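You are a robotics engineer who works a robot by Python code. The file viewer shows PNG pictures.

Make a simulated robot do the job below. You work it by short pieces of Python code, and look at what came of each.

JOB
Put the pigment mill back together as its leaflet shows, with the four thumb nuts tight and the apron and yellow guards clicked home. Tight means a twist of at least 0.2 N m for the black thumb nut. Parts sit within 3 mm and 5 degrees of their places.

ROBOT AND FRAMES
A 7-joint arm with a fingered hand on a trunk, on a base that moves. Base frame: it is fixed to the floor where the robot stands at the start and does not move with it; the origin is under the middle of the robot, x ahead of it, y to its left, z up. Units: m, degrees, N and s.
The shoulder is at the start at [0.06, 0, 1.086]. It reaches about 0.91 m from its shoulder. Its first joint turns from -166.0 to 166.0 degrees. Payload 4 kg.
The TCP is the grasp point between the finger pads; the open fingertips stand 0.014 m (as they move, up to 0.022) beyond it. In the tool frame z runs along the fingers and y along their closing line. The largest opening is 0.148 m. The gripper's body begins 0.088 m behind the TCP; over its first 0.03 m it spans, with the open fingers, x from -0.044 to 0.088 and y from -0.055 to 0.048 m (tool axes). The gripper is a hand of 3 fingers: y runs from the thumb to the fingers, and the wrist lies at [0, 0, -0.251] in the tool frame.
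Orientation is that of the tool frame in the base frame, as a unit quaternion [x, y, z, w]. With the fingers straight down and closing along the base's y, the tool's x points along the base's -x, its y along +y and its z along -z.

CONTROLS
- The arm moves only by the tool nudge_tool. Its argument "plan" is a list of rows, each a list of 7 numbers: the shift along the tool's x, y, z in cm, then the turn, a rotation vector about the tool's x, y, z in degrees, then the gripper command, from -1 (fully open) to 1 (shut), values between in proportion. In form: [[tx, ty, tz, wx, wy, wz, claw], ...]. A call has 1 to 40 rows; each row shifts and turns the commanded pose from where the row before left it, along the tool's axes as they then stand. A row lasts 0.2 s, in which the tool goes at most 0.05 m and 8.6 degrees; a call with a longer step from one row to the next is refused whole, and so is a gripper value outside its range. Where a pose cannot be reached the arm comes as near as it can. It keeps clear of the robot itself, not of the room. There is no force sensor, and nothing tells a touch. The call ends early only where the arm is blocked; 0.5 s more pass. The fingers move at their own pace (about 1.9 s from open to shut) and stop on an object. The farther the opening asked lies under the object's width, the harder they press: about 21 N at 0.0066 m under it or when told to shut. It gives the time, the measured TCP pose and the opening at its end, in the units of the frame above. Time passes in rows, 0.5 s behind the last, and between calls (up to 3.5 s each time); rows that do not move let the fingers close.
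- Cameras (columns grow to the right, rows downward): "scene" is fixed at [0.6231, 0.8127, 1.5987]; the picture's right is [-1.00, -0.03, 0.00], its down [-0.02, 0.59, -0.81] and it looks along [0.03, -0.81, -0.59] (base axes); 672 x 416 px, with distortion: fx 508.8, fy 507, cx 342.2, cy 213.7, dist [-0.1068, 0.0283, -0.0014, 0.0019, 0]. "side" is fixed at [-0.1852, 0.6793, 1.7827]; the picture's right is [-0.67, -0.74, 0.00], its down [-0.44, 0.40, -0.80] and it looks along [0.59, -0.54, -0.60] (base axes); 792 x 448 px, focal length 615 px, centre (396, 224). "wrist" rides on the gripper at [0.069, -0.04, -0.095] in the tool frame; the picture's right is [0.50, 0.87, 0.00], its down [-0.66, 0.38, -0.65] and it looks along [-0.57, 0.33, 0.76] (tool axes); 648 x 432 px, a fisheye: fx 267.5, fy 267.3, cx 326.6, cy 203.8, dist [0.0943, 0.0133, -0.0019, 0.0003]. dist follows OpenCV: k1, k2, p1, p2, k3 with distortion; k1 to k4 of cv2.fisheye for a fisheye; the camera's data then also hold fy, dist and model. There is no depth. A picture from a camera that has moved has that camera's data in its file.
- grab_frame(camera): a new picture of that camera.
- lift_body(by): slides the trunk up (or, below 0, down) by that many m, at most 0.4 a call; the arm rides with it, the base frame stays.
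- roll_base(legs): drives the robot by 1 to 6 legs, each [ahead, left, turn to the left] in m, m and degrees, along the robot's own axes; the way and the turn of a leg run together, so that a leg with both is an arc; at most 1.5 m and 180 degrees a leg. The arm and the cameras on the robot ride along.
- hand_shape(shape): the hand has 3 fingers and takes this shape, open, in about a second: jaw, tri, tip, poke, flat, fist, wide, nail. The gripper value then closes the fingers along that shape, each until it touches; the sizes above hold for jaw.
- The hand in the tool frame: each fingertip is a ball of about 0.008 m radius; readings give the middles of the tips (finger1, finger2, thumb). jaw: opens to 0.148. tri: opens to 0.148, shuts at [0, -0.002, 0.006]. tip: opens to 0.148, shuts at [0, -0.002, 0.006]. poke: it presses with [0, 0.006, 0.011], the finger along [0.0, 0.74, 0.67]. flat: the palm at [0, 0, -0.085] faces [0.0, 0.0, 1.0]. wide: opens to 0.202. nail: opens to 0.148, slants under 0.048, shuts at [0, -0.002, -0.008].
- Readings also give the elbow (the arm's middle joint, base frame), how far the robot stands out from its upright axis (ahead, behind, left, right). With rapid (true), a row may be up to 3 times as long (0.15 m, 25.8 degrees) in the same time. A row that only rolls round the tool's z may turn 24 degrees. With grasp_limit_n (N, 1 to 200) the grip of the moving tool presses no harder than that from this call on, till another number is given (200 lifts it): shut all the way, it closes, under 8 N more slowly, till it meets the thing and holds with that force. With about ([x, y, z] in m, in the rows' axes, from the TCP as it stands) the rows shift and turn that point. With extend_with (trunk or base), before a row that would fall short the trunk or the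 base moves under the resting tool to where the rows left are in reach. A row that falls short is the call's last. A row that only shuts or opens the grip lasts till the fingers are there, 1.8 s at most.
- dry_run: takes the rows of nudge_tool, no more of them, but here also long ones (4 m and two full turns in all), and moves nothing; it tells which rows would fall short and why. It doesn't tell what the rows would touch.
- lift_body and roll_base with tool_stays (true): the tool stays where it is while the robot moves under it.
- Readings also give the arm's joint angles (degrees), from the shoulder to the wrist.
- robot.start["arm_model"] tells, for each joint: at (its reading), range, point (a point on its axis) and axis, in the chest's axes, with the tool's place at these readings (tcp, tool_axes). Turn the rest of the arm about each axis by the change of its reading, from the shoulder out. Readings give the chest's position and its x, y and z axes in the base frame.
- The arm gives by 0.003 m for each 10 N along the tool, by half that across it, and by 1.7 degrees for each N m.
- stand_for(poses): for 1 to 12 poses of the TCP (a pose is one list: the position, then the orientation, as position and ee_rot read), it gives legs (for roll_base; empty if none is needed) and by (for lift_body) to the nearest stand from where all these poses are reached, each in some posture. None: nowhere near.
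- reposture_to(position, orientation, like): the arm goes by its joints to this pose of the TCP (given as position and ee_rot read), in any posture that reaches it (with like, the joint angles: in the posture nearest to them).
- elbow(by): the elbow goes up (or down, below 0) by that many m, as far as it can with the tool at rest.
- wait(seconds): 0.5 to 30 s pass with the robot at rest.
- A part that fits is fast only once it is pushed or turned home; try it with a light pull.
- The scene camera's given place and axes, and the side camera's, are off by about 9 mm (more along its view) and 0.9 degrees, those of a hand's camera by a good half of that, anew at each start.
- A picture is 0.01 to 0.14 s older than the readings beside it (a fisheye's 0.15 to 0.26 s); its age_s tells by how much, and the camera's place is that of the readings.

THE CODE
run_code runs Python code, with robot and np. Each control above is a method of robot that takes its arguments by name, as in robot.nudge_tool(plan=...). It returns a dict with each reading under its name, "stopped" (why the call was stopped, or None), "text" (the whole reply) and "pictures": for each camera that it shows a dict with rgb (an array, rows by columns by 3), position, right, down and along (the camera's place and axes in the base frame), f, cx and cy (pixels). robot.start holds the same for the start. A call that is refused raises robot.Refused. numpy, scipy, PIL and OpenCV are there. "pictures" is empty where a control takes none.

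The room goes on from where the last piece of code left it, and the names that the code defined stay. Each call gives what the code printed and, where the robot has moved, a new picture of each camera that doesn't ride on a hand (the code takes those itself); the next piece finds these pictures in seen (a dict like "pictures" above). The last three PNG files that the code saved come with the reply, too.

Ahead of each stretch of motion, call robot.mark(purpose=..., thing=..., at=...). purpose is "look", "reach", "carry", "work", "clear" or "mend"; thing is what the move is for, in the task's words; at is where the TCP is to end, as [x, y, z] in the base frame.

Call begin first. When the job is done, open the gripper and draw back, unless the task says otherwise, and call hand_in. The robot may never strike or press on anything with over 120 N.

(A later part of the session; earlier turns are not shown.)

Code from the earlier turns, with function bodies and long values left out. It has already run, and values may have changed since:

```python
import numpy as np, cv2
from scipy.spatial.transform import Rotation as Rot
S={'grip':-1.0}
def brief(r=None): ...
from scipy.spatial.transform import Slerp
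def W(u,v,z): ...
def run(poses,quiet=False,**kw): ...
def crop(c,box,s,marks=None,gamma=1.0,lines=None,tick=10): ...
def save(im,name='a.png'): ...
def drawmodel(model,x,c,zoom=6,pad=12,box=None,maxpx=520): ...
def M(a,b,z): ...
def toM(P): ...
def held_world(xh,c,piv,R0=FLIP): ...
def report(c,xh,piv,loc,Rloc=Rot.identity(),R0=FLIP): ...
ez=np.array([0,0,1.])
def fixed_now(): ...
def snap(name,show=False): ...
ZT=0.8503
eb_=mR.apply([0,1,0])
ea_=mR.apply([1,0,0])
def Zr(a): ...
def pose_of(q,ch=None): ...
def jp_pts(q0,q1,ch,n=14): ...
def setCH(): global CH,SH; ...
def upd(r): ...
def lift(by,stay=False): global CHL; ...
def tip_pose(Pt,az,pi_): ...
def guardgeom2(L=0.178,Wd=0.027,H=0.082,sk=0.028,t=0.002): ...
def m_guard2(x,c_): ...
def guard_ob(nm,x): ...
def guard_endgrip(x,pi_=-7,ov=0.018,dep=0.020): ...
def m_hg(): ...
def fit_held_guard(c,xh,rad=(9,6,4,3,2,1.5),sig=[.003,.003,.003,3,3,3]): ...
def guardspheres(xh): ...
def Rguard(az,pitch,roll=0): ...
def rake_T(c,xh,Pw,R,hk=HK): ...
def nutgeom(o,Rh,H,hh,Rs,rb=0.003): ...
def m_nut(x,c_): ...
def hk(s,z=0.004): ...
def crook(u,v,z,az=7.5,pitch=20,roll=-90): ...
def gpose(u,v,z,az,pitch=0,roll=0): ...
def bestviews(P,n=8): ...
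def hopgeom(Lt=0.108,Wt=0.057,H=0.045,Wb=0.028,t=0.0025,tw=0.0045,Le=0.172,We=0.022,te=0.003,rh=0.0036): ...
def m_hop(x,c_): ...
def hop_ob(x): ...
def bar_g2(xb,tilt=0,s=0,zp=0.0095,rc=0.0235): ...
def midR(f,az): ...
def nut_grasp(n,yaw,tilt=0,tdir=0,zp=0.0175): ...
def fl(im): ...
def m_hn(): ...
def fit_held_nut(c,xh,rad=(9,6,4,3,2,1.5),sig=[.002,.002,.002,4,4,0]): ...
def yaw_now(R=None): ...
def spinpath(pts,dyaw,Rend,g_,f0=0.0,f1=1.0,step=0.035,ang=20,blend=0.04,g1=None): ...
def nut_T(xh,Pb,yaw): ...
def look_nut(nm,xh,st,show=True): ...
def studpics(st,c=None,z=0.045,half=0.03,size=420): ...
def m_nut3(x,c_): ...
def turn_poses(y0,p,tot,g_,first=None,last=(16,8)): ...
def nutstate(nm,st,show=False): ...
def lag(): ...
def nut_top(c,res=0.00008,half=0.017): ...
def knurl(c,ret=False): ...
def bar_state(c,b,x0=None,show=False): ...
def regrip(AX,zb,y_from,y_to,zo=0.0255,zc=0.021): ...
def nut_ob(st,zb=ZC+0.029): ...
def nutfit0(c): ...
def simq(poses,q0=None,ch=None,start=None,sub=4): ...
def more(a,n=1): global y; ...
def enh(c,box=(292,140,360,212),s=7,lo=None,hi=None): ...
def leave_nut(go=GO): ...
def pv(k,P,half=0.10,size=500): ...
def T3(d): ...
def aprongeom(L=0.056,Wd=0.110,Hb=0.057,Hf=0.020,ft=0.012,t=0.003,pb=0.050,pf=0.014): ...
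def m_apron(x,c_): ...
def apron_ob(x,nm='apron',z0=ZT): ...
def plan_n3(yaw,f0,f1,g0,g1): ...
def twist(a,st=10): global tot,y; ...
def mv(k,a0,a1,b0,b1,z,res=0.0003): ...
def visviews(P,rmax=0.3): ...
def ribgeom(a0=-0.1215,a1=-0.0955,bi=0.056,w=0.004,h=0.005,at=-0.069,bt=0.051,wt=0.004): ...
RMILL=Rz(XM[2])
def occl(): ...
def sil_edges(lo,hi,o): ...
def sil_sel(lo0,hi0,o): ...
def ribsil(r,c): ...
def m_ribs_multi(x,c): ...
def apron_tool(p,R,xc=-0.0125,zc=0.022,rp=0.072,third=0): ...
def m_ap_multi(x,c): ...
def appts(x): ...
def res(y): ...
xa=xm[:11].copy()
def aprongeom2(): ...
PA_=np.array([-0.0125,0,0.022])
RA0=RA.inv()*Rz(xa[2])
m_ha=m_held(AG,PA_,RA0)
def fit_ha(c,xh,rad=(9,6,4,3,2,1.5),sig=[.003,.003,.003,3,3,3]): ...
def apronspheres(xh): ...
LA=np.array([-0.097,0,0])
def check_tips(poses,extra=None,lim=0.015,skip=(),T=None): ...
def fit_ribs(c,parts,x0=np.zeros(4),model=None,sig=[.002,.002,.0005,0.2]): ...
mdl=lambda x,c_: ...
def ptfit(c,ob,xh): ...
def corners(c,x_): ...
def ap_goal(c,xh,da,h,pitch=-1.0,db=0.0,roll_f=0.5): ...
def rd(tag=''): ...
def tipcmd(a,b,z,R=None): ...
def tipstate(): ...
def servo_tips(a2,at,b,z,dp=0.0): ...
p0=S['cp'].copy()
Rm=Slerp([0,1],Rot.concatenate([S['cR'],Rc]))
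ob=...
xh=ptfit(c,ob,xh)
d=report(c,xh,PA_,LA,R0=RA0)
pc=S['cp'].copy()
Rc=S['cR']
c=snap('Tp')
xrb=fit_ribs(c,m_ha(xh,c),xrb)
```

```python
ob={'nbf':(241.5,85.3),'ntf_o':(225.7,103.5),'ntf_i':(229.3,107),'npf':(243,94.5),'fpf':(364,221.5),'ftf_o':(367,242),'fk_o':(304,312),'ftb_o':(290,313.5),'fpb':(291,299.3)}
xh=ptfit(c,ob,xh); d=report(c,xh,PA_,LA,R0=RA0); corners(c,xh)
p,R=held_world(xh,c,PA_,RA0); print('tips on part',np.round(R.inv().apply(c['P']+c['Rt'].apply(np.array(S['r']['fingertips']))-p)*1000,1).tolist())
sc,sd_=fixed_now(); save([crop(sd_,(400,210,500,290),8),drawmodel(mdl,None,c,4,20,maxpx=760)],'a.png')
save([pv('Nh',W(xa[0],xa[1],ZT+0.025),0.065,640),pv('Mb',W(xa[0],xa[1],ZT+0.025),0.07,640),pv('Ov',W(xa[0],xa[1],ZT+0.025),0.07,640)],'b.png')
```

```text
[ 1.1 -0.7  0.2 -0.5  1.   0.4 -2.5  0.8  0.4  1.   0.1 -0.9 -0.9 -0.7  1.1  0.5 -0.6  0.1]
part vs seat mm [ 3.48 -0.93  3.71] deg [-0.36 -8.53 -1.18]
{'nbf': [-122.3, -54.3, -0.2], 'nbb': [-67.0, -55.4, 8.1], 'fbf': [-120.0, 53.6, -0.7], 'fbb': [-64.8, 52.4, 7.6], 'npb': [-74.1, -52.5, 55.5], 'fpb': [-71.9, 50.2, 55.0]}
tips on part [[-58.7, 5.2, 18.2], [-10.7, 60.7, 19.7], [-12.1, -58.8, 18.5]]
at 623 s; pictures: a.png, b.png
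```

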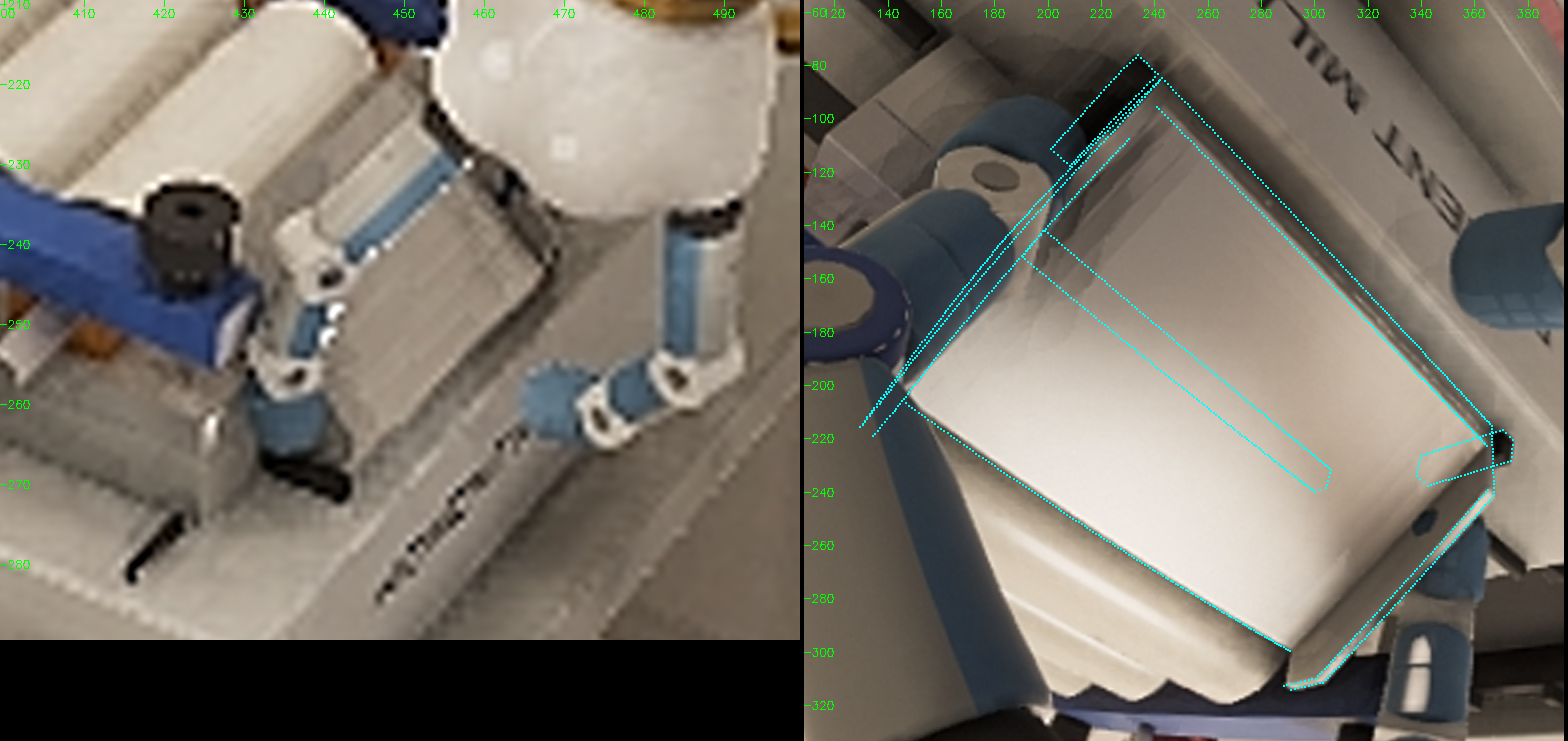

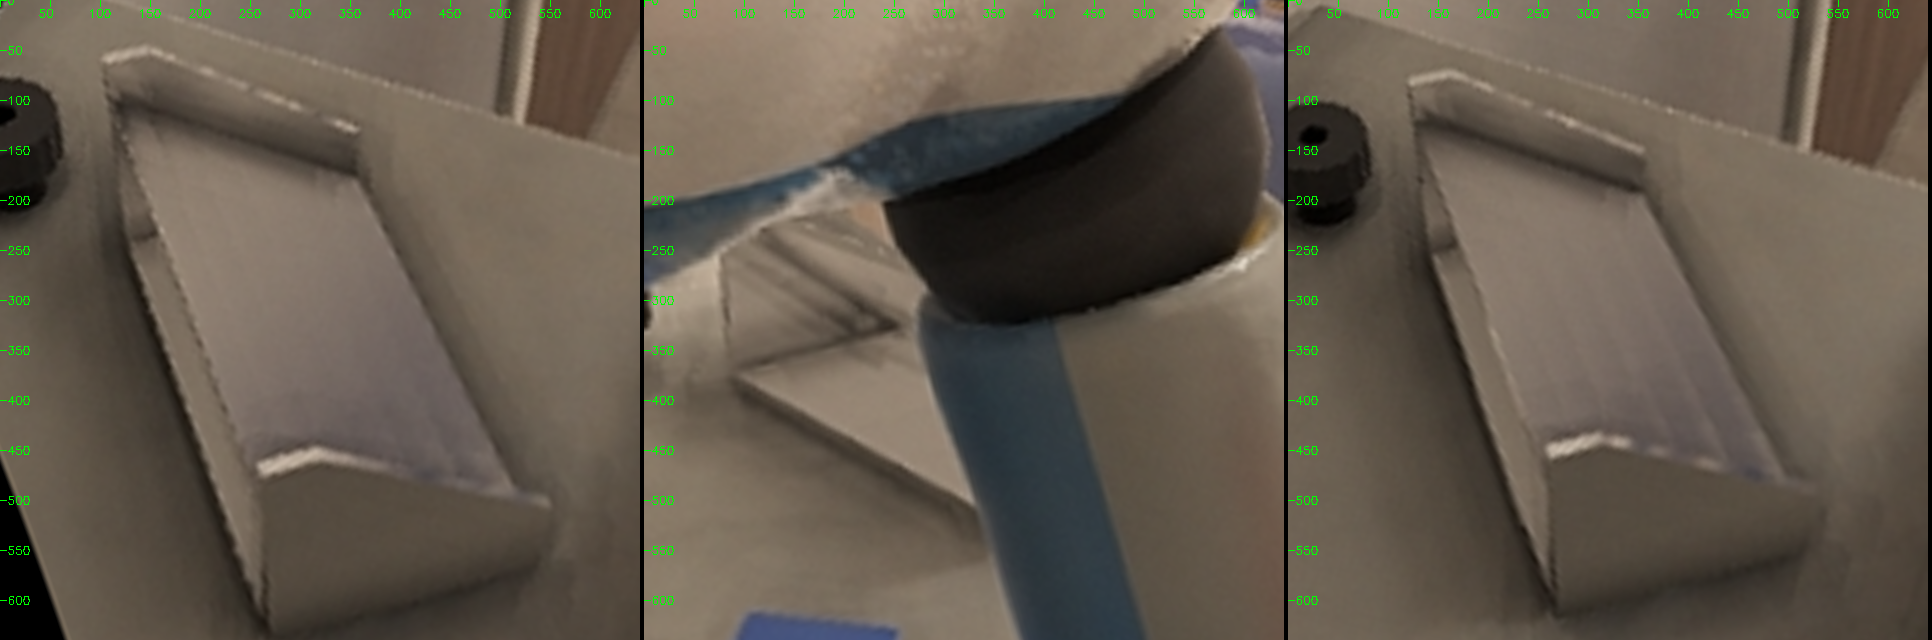

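```python
robot.mark(purpose='mend',thing='apron',at=[float(x) for x in S['p']+0.012*ez])
pc,Rc=servo_tips(-0.1092,-0.1106,0.0003,0.9545,dp=5.0); pc=pc+0.0053*ez
p0=S['cp'].copy(); Rm=Slerp([0,1],Rot.concatenate([S['cR'],Rc])); d=pc-p0
ps=[(p0+0.007*ez+0.15*d*[1,1,0],Rm(0.15),1.0),(p0+0.013*ez+0.6*d*[1,1,0],Rm(0.6),1.0),(pc,Rc,1.0),(pc,Rc,1.0)]; check_tips(ps[-1:]+[(pc-0.012*ez,Rc,1)],lim=0.01)
run(ps,quiet=True); rd()
c=snap('Tq'); xrb=fit_ribs(c,m_ha(xh,c),xrb); brief()
save([crop(c,(190,55,270,135),8,gamma=0.6),crop(c,(260,190,380,320),6,gamma=0.8)],'a.png')
```

```text
clearance mm {'cheekL': (-0.3, 1), 'cheekR': (5.3, 0), 'barLs': (-0.6, 0), 'barRs': (7.2, 0), 'NFL': (2.7, 0), 'rib0': (6.2, 1), 'rib1': (5.7, 1)}
 defl [-1.9  1.2  0.1] tips [[-108.2, 60.3, 954.7], [-110.6, -58.6, 953.8]] f2 [-47.1, 43.0, 5.1]
ribs [-0.31  0.53  1.39] 0.2 [0.2  0.24 0.34] (57, 0.12881018728445945)
t 624.5 stop None p [ 0.4715 -0.1117  0.9556] err mm [-2.1  0.7  0.1] deg [ 0.17 -0.18  0.52] w 0.088 q [-21.5, -21.4, -10.8, 140.0, -6.7, 53.3, -96.6] trunk [-0.434, 0.156]
at 624 s; pictures: scene, side, a.png
```

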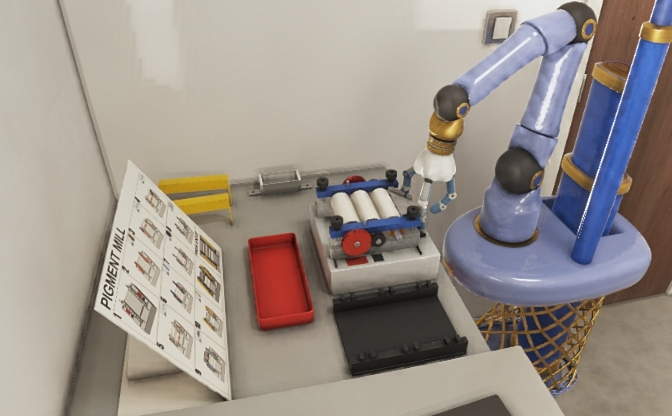

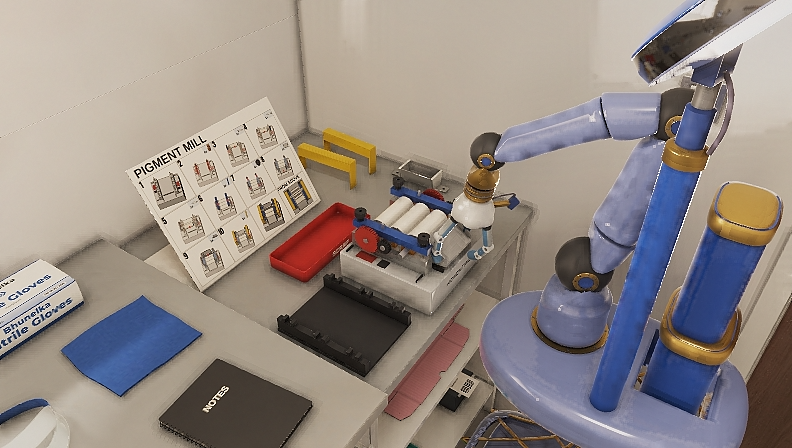

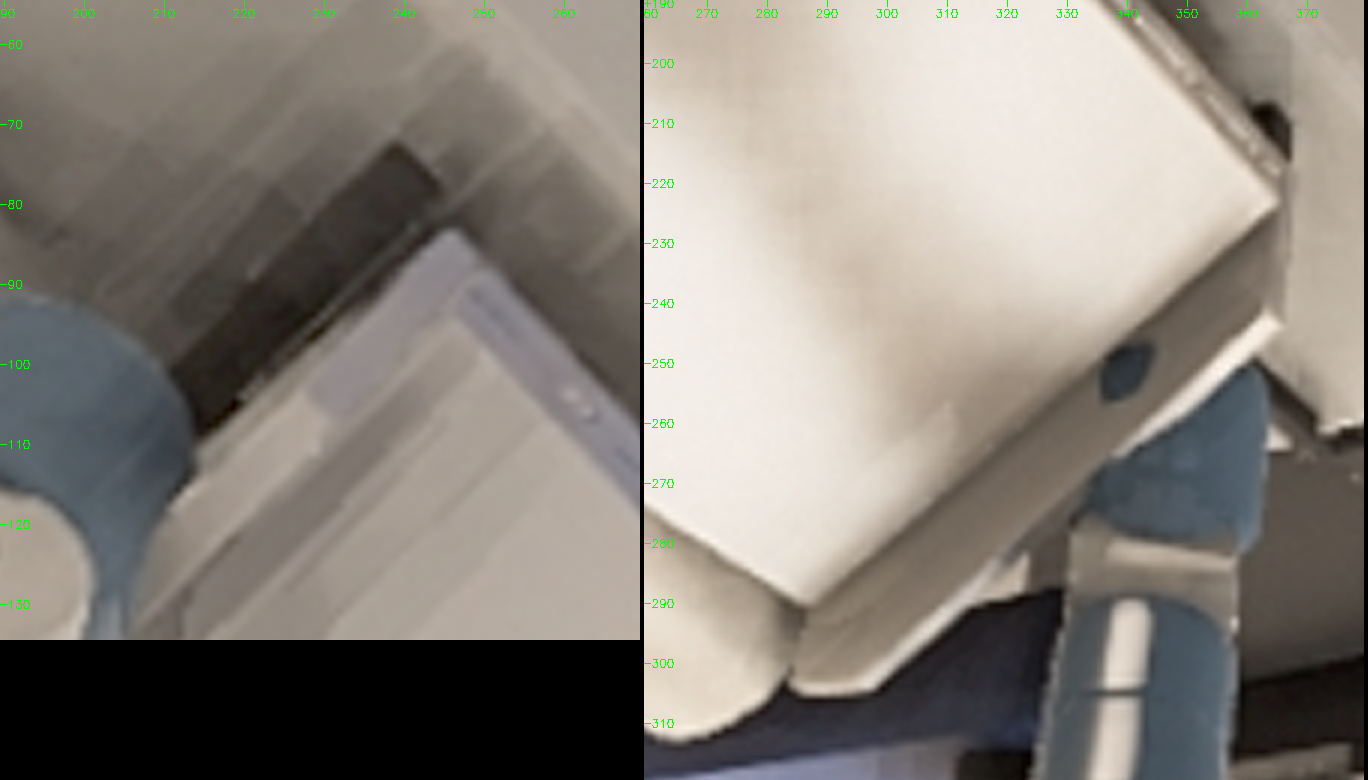

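```python
ob={'nbf':(246,82.8),'ntf_o':(227.5,103.7),'ntf_i':(231,107.3),'npf':(245.8,93.3),'fpf':(365,223),'ftf_o':(366,243.8),'fk_o':(297.5,305.3),'ftb_o':(284,304.3),'fpb':(286.5,290.3)}
xh=ptfit(c,ob,xh); print(xh); d=report(c,xh,PA_,LA,R0=RA0); corners(c,xh)
p,R=held_world(xh,c,PA_,RA0); print('tips on part',np.round(R.inv().apply(c['P']+c['Rt'].apply(np.array(S['r']['fingertips']))-p)*1000,1).tolist())
print('hand pitch',np.degrees(np.arcsin(c['Rt'].apply(ez)@ea_)),np.degrees(np.arcsin(c['Rt'].apply(ez)@eb_)))
```

```text
[ 1.7 -1.  -0.3 -0.3  0.5  0.5 -1.7  0.4  0.1  0.8 -0.8 -0.6 -0.8 -1.1  1.6  0.7 -0.1  0.6]
[-0.0222 -0.0116  0.0038 -5.6591 11.7745 -6.461 ]
part vs seat mm [-2.9  -0.31  9.92] deg [ 0.24  4.95 -1.09]
{'nbf': [-128.8, -53.7, 12.2], 'nbb': [-73.1, -54.8, 7.3], 'fbf': [-126.7, 54.1, 12.5], 'fbb': [-71.0, 53.1, 7.7], 'npb': [-68.9, -52.4, 55.1], 'fpb': [-66.9, 50.3, 55.4]}
tips on part [[-58.7, 4.2, 13.8], [-10.9, 60.0, 21.3], [-11.6, -59.0, 20.8]]
hand pitch 8.10904122512739 0.23851629130546803
at 624 s; pictures: none, as the robot has not moved
```

```python
pc,Rc=servo_tips(-0.1104,-0.1110,0.0,0.9535,dp=-4.6)
Rm=Slerp([0,1],Rot.concatenate([S['cR'],Rc])); p0=S['cp'].copy()
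run([((p0+pc)/2,Rm(0.5),1.0),(pc,Rc,1.0)],quiet=True); rd('level')
c=snap('Tr'); xrb=fit_ribs(c,m_ha(xh,c),xrb); brief()
save([crop(c,(190,55,270,135),8,gamma=0.6),crop(c,(260,190,380,320),6,gamma=0.8)],'a.png')
```

```text
level defl [-0.6 -0.1  0.1] tips [[-105.2, 58.2, 954.5], [-109.2, -62.3, 953.2]] f2 [-50.6, 41.8, 4.9]
ribs [-0.2   0.07  1.52] 0.12 [0.2  0.23 0.34] (59, 0.1301569273444324)
t 625.3 stop None p [ 0.4721 -0.1142  0.9527] err mm [-0.6 -0.3  0.1] deg [-0.22  0.17  0.09] w 0.0887 q [-21.0, -24.7, -9.7, 143.3, -8.6, 49.3, -95.4] trunk [-0.434, 0.156]
at 625 s; pictures: scene, side, a.png
```

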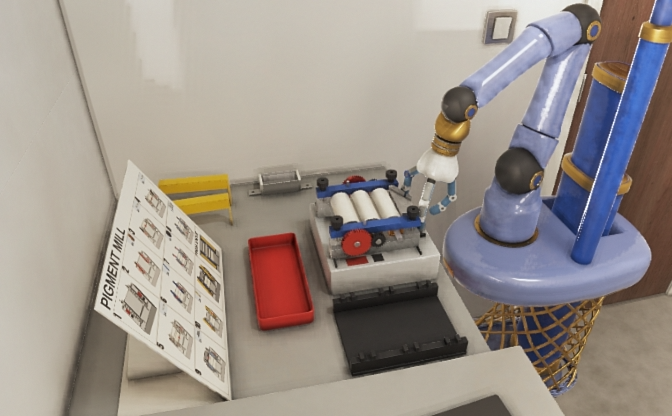

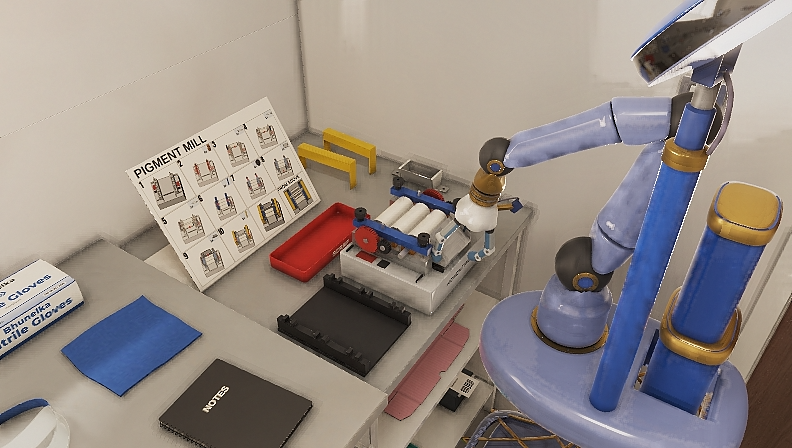

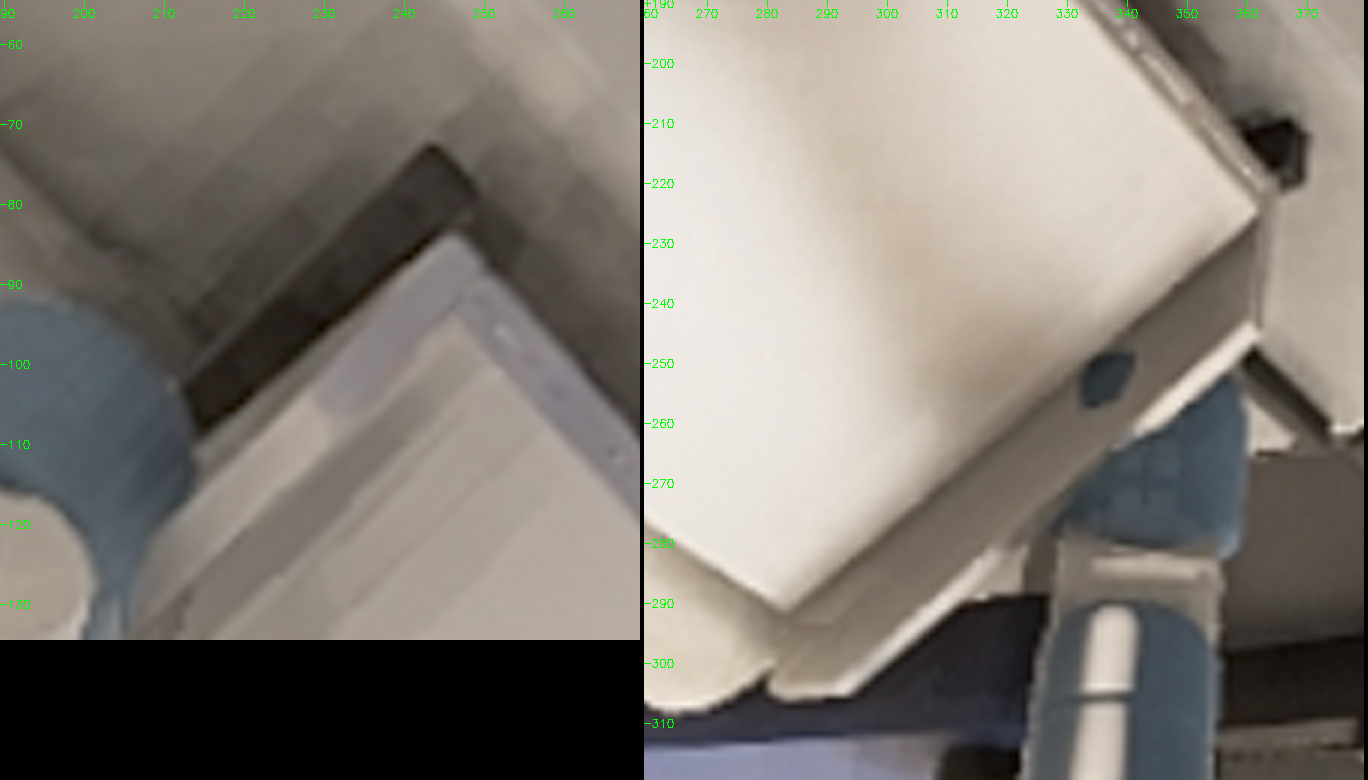

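```python
ob={'nbf':(246,83),'ntf_o':(228,104.3),'ntf_i':(231.5,108),'npf':(246,94),'fpf':(361.5,224.3),'ftf_o':(362.3,246),'fk_o':(293.7,305.5),'ftb_o':(280.3,305),'fpb':(283,291.3)}
xh=ptfit(c,ob,xh); print(xh); d=report(c,xh,PA_,LA,R0=RA0); corners(c,xh)
p,R=held_world(xh,c,PA_,RA0); print('tips on part',np.round(R.inv().apply(c['P']+c['Rt'].apply(np.array(S['r']['fingertips']))-p)*1000,1).tolist()); print(np.round(toM(c['P']+c['Rt'].apply(np.array(S['r']['fingertips'])))*1000,1))
```

```text
[ 1.8 -0.8 -0.4 -0.3  0.4  0.6 -1.7  0.4  0.2  1.1 -0.5 -1.3 -0.7 -0.6  1.4  0.7 -0.4  0.2]
[-0.0231 -0.0122  0.0033 -4.9927 11.4995 -4.8126]
part vs seat mm [-0.45 -2.5  10.91] deg [-0.22  0.23 -2.1 ]
{'nbf': [-127.4, -55.4, 11.2], 'nbb': [-71.5, -57.4, 11.0], 'fbf': [-123.4, 52.4, 10.8], 'fbb': [-67.5, 50.4, 10.6], 'npb': [-71.2, -54.7, 58.9], 'fpb': [-67.4, 48.0, 58.5]}
tips on part [[-59.8, 3.0, 13.5], [-10.0, 60.5, 21.8], [-9.8, -60.0, 20.0]]
[[-157.2    2.5  946.7]
 [-105.5   58.3  954.6]
 [-109.4  -62.2  953.2]]
at 625 s; pictures: none, as the robot has not moved
```

```python
pc,Rc=servo_tips(-0.1096,-0.1100,-0.0002,0.9535)
run([(pc,Rc,1.0)],quiet=True); rd('aligned'); T,m=tipstate()
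ok=(-0.1115<m[1,0]<-0.1083) and (-0.1115<m[2,0]<-0.1085) and (-0.0012<(m[1,1]+m[2,1])/2<0.0009); print(ok)
robot.mark(purpose='work',thing='apron',at=[float(x) for x in pc-0.016*ez])
if ok:
    run([(pc-h*ez,Rc,1.0) for h in(0.002,0.0045,0.007)],quiet=True); rd(-7)
c=snap('Ts'); xrb=fit_ribs(c,m_ha(xh,c),xrb); brief()
save([crop(c,(190,55,270,135),8,gamma=0.6),crop(c,(260,190,380,320),6,gamma=0.8)],'a.png')
```

```text
aligned defl [-0.1 -0.6 -0.7] tips [[-109.0, 59.5, 953.5], [-110.4, -59.8, 952.1]] f2 [-50.6, 41.8, 4.9]
True
-7 defl [-0.9 -0.3  0. ] tips [[-109.6, 59.8, 947.1], [-111.3, -59.6, 945.9]] f2 [-50.6, 41.8, 4.9]
ribs [-0.28  0.56  1.57] 0.13 [0.42 0.37 0.49] (40, 0.12900484296299117)
t 626.9 stop None p [ 0.4691 -0.1142  0.9452] err mm [-0.8 -0.5  0. ] deg [-0.26 -0.21 -0.18] w 0.0887 q [-21.4, -24.8, -9.9, 144.8, -8.9, 47.5, -96.3] trunk [-0.434, 0.156]
at 627 s; pictures: scene, side, a.png
```

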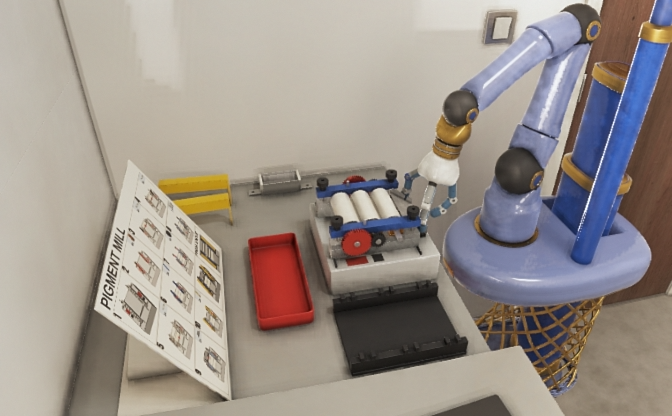

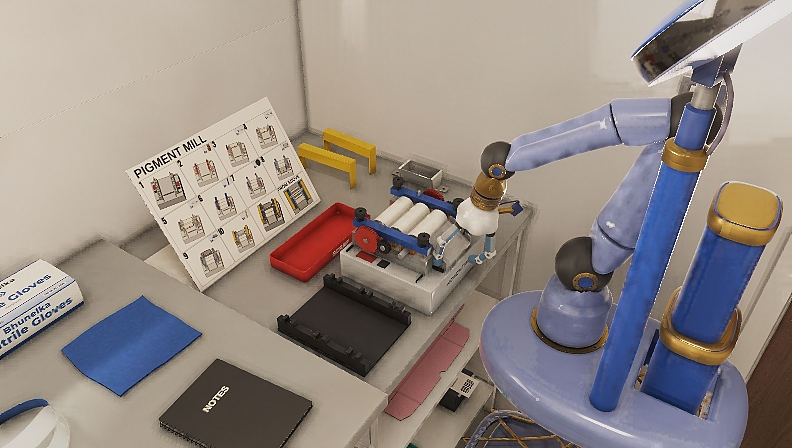

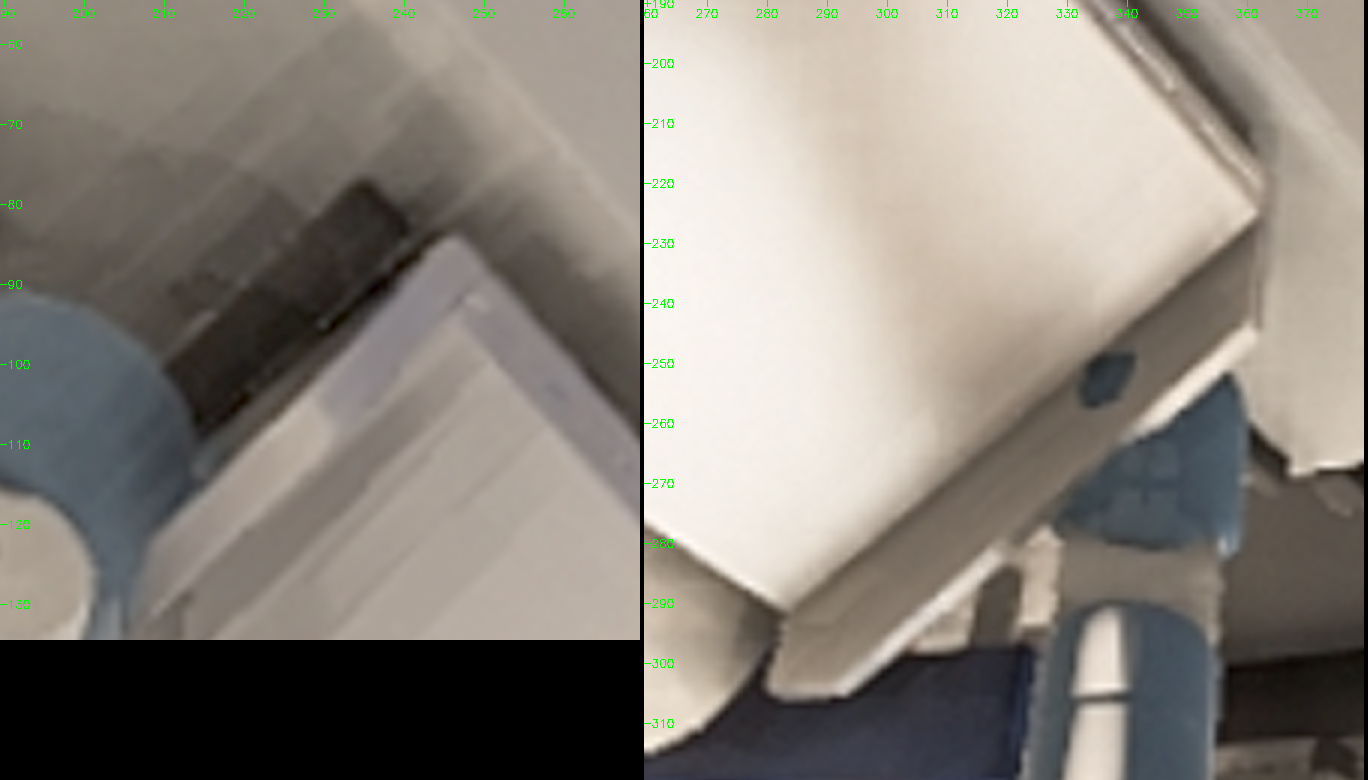

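```python
pc=S['cp']+0.0013*ea_; Rc=Zr(0.4)*S['cR']
for h in(0.001,0.0035,0.006,0.0085):
    run([(pc-h*ez,Rc,1.0)],quiet=True); rd(-h)
c=snap('Tt'); xrb=fit_ribs(c,m_ha(xh,c),xrb); brief()
save([crop(c,(190,55,270,135),8,gamma=0.6),crop(c,(260,190,380,320),6,gamma=0.8)],'a.png')
```

```text
-0.001 defl [-0.5  0.3  1.4] tips [[-108.4, 60.6, 948.0], [-109.0, -58.7, 945.7]] f2 [-50.6, 41.8, 4.9]
-0.0035 defl [0.2 0.8 0.1] tips [[-108.9, 60.3, 943.8], [-108.5, -58.2, 941.9]] f2 [-49.1, 41.6, 5.0]
-0.006 defl [0.8 0.7 1.2] tips [[-108.9, 61.7, 941.8], [-107.9, -58.4, 940.6]] f2 [-49.1, 43.3, 5.6]
-0.0085 defl [ 0.6 -0.9  3.1] tips [[-109.2, 60.2, 941.0], [-107.8, -59.9, 940.5]] f2 [-49.1, 43.3, 5.6]
ribs [-0.06  0.28  1.63] 0.2 [0.32 0.34 0.44] (38, 0.058476552980965525)
t 629.3 stop None p [ 0.472  -0.1141  0.9398] err mm [ 0.9 -0.7  3.1] deg [ 0.05 -0.59  0.06] w 0.0881 q [-21.6, -24.2, -10.7, 145.6, -8.9, 45.6, -97.1] trunk [-0.434, 0.156]
at 629 s; pictures: scene, side, a.png
```

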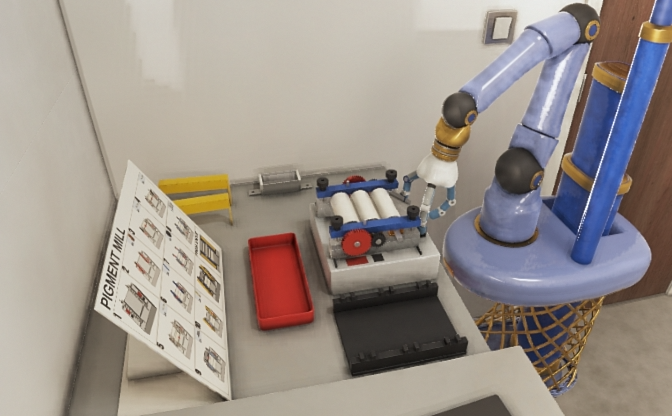

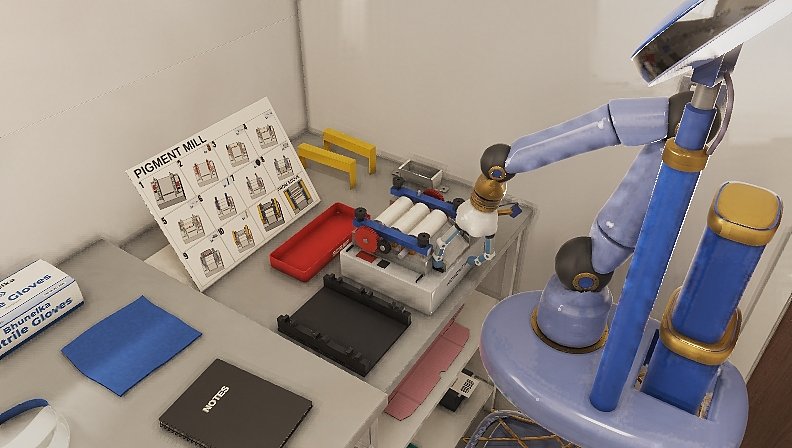

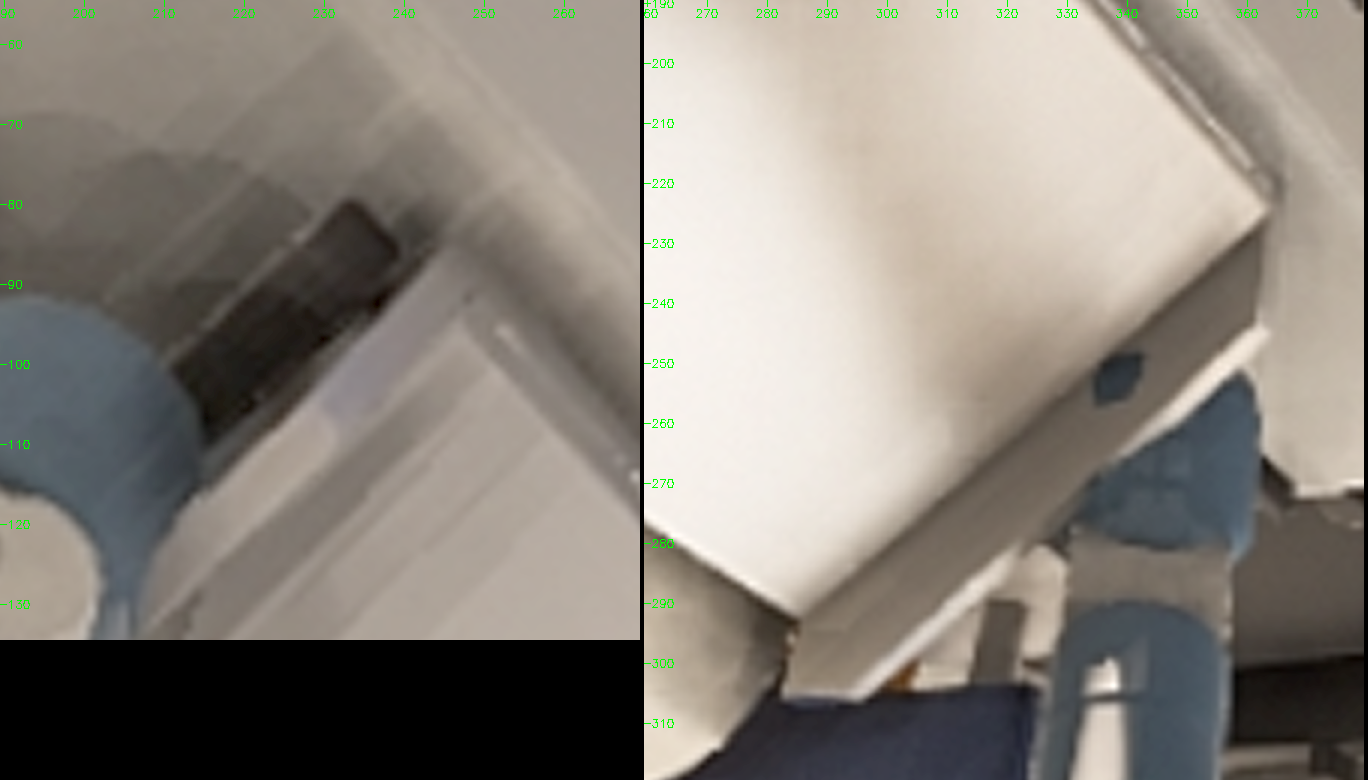

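```python
run([(pc-0.0115*ez,Rc,1.0)]*2,quiet=True); rd('press')
for hs_ in((0.008,0.005),(0.0035,),(0.002,)):
    run([(pc-h*ez,Rc,1.0) for h in hs_],quiet=True); rd(hs_)
c=snap('Tu'); brief()
save([crop(c,(190,55,270,135),8,gamma=0.6),crop(c,(260,190,380,320),6,gamma=0.8)],'a.png')
```

```text
press defl [ 0.3 -0.   5.5] tips [[-109.6, 60.5, 942.1], [-108.4, -59.1, 940.2]] f2 [-49.1, 42.8, 3.8]
(0.008, 0.005) defl [-0.  -0.3  0.5] tips [[-110.7, 60.3, 942.2], [-108.7, -59.4, 941.3]] f2 [-48.1, 43.4, 5.0]
(0.0035,) defl [ 0.  -0.1 -0.7] tips [[-110.5, 60.5, 942.4], [-108.8, -59.3, 941.3]] f2 [-48.1, 43.4, 5.0]
(0.002,) defl [ 1.  -0.6 -1.6] tips [[-109.4, 59.9, 943.0], [-107.9, -59.8, 941.8]] f2 [-48.1, 43.4, 5.0]
t 631.1 stop None p [ 0.4723 -0.1137  0.9416] err mm [ 1.2 -0.3 -1.6] deg [-0.03  0.12 -0.44] w 0.088 q [-21.6, -23.9, -10.6, 144.9, -8.7, 46.6, -96.9] trunk [-0.434, 0.156]
at 631 s; pictures: scene, side, a.png
```

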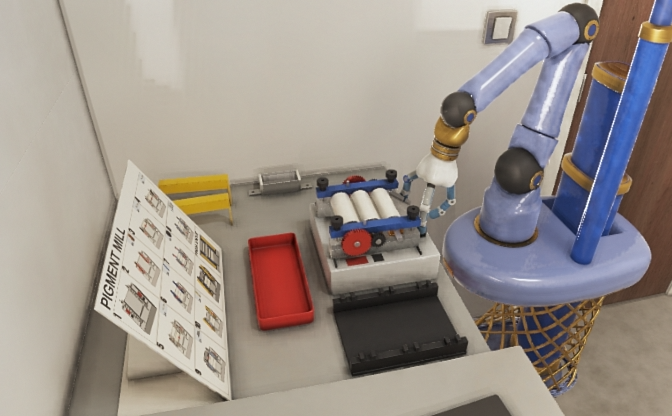

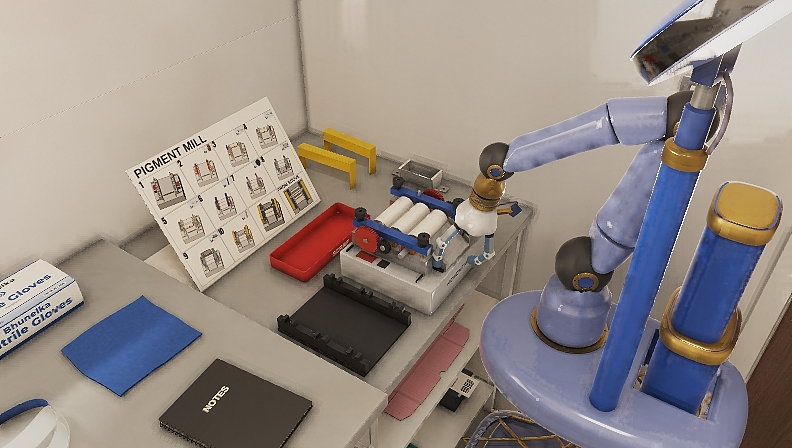

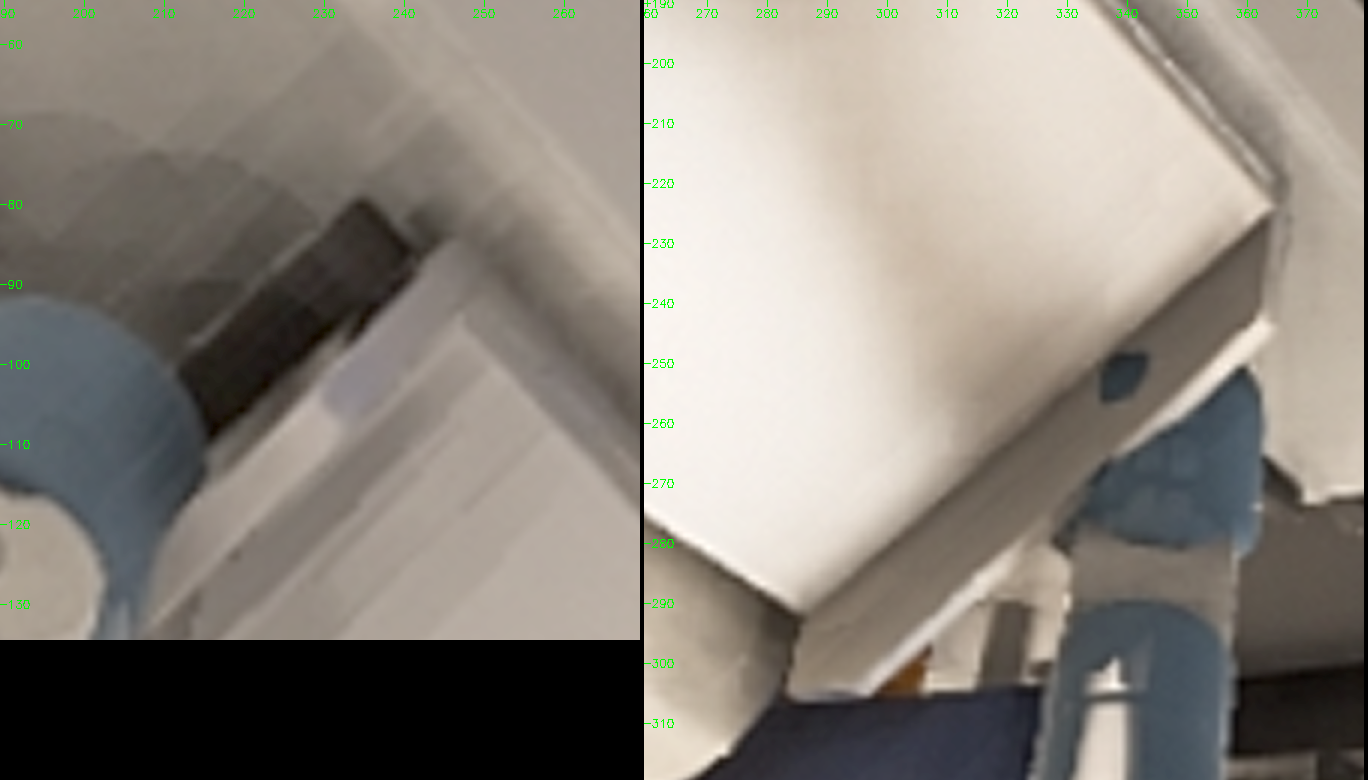

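```python
run([(pc-0.0005*ez,Rc,1.0)],quiet=True); rd('pull')
c=snap('Tv'); brief()
save([crop(c,(190,55,270,135),8,gamma=0.6),crop(c,(260,190,380,320),6,gamma=0.8)],'a.png')
```

```text
pull defl [ 0.1 -0.2 -0.7] tips [[-112.9, 61.1, 946.0], [-108.8, -58.1, 945.0]] f2 [-46.3, 45.0, 3.8]
t 631.8 stop None p [ 0.4713 -0.1135  0.944 ] err mm [ 0.2 -0.1 -0.7] deg [-0.04  0.12 -0.33] w 0.0881 q [-21.6, -24.4, -10.6, 144.7, -8.7, 47.3, -97.0] trunk [-0.434, 0.156]
at 632 s; pictures: scene, side, a.png
```

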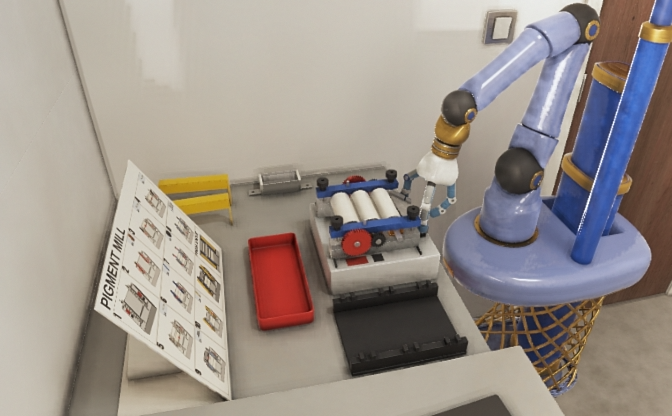

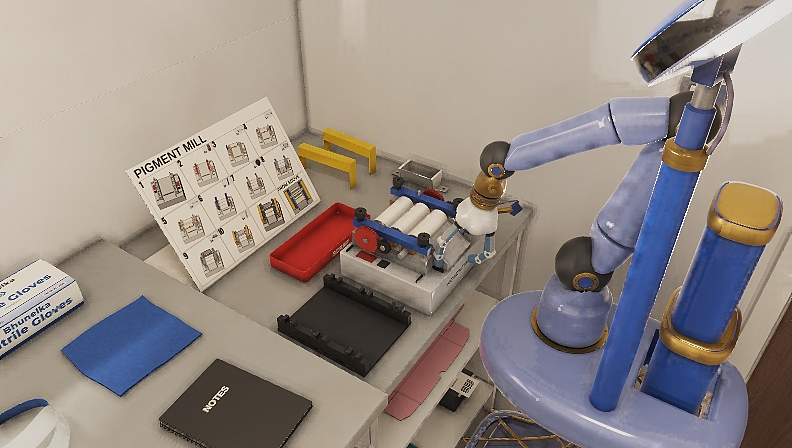

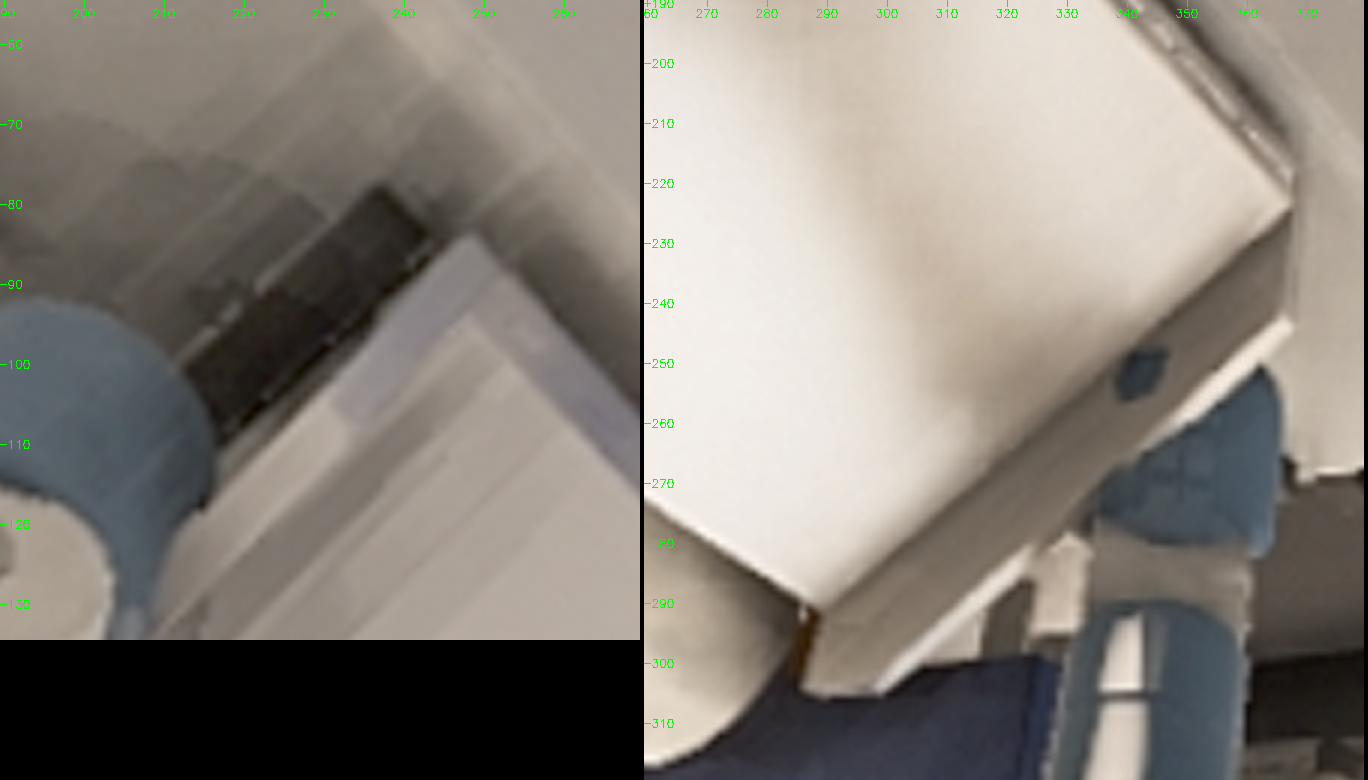

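```python
robot.mark(purpose='mend',thing='apron',at=[float(x) for x in S['p']+0.009*ez])
pc,Rc=servo_tips(-0.1100,-0.1102,0.0003,0.9545); p0=S['cp'].copy(); Rm=Slerp([0,1],Rot.concatenate([S['cR'],Rc]))
run([((p0+pc)/2,Rm(0.5),1.0),(pc,Rc,1.0),(pc,Rc,1.0)],quiet=True); rd('clear')
c=snap('Tw'); xrb=fit_ribs(c,m_ha(xh,c),xrb); brief()
save([crop(c,(190,55,270,135),8,gamma=0.6),crop(c,(260,190,380,320),6,gamma=0.8)],'a.png')
```

```text
clear defl [-1.6  0.7  0.5] tips [[-113.7, 61.2, 956.0], [-111.5, -58.3, 955.5]] f2 [-44.9, 45.8, 3.7]
ribs [-1.25  0.98  2.  ] 0.22 [0.21 0.24 0.3 ] (54, 0.20215507316680068)
t 632.9 stop None p [ 0.4702 -0.1132  0.9542] err mm [-1.7  0.2  0.5] deg [-0.07 -0.27  0.05] w 0.0878 q [-21.1, -25.1, -9.4, 143.4, -8.7, 49.2, -94.9] trunk [-0.434, 0.156]
at 633 s; pictures: scene, side, a.png
```

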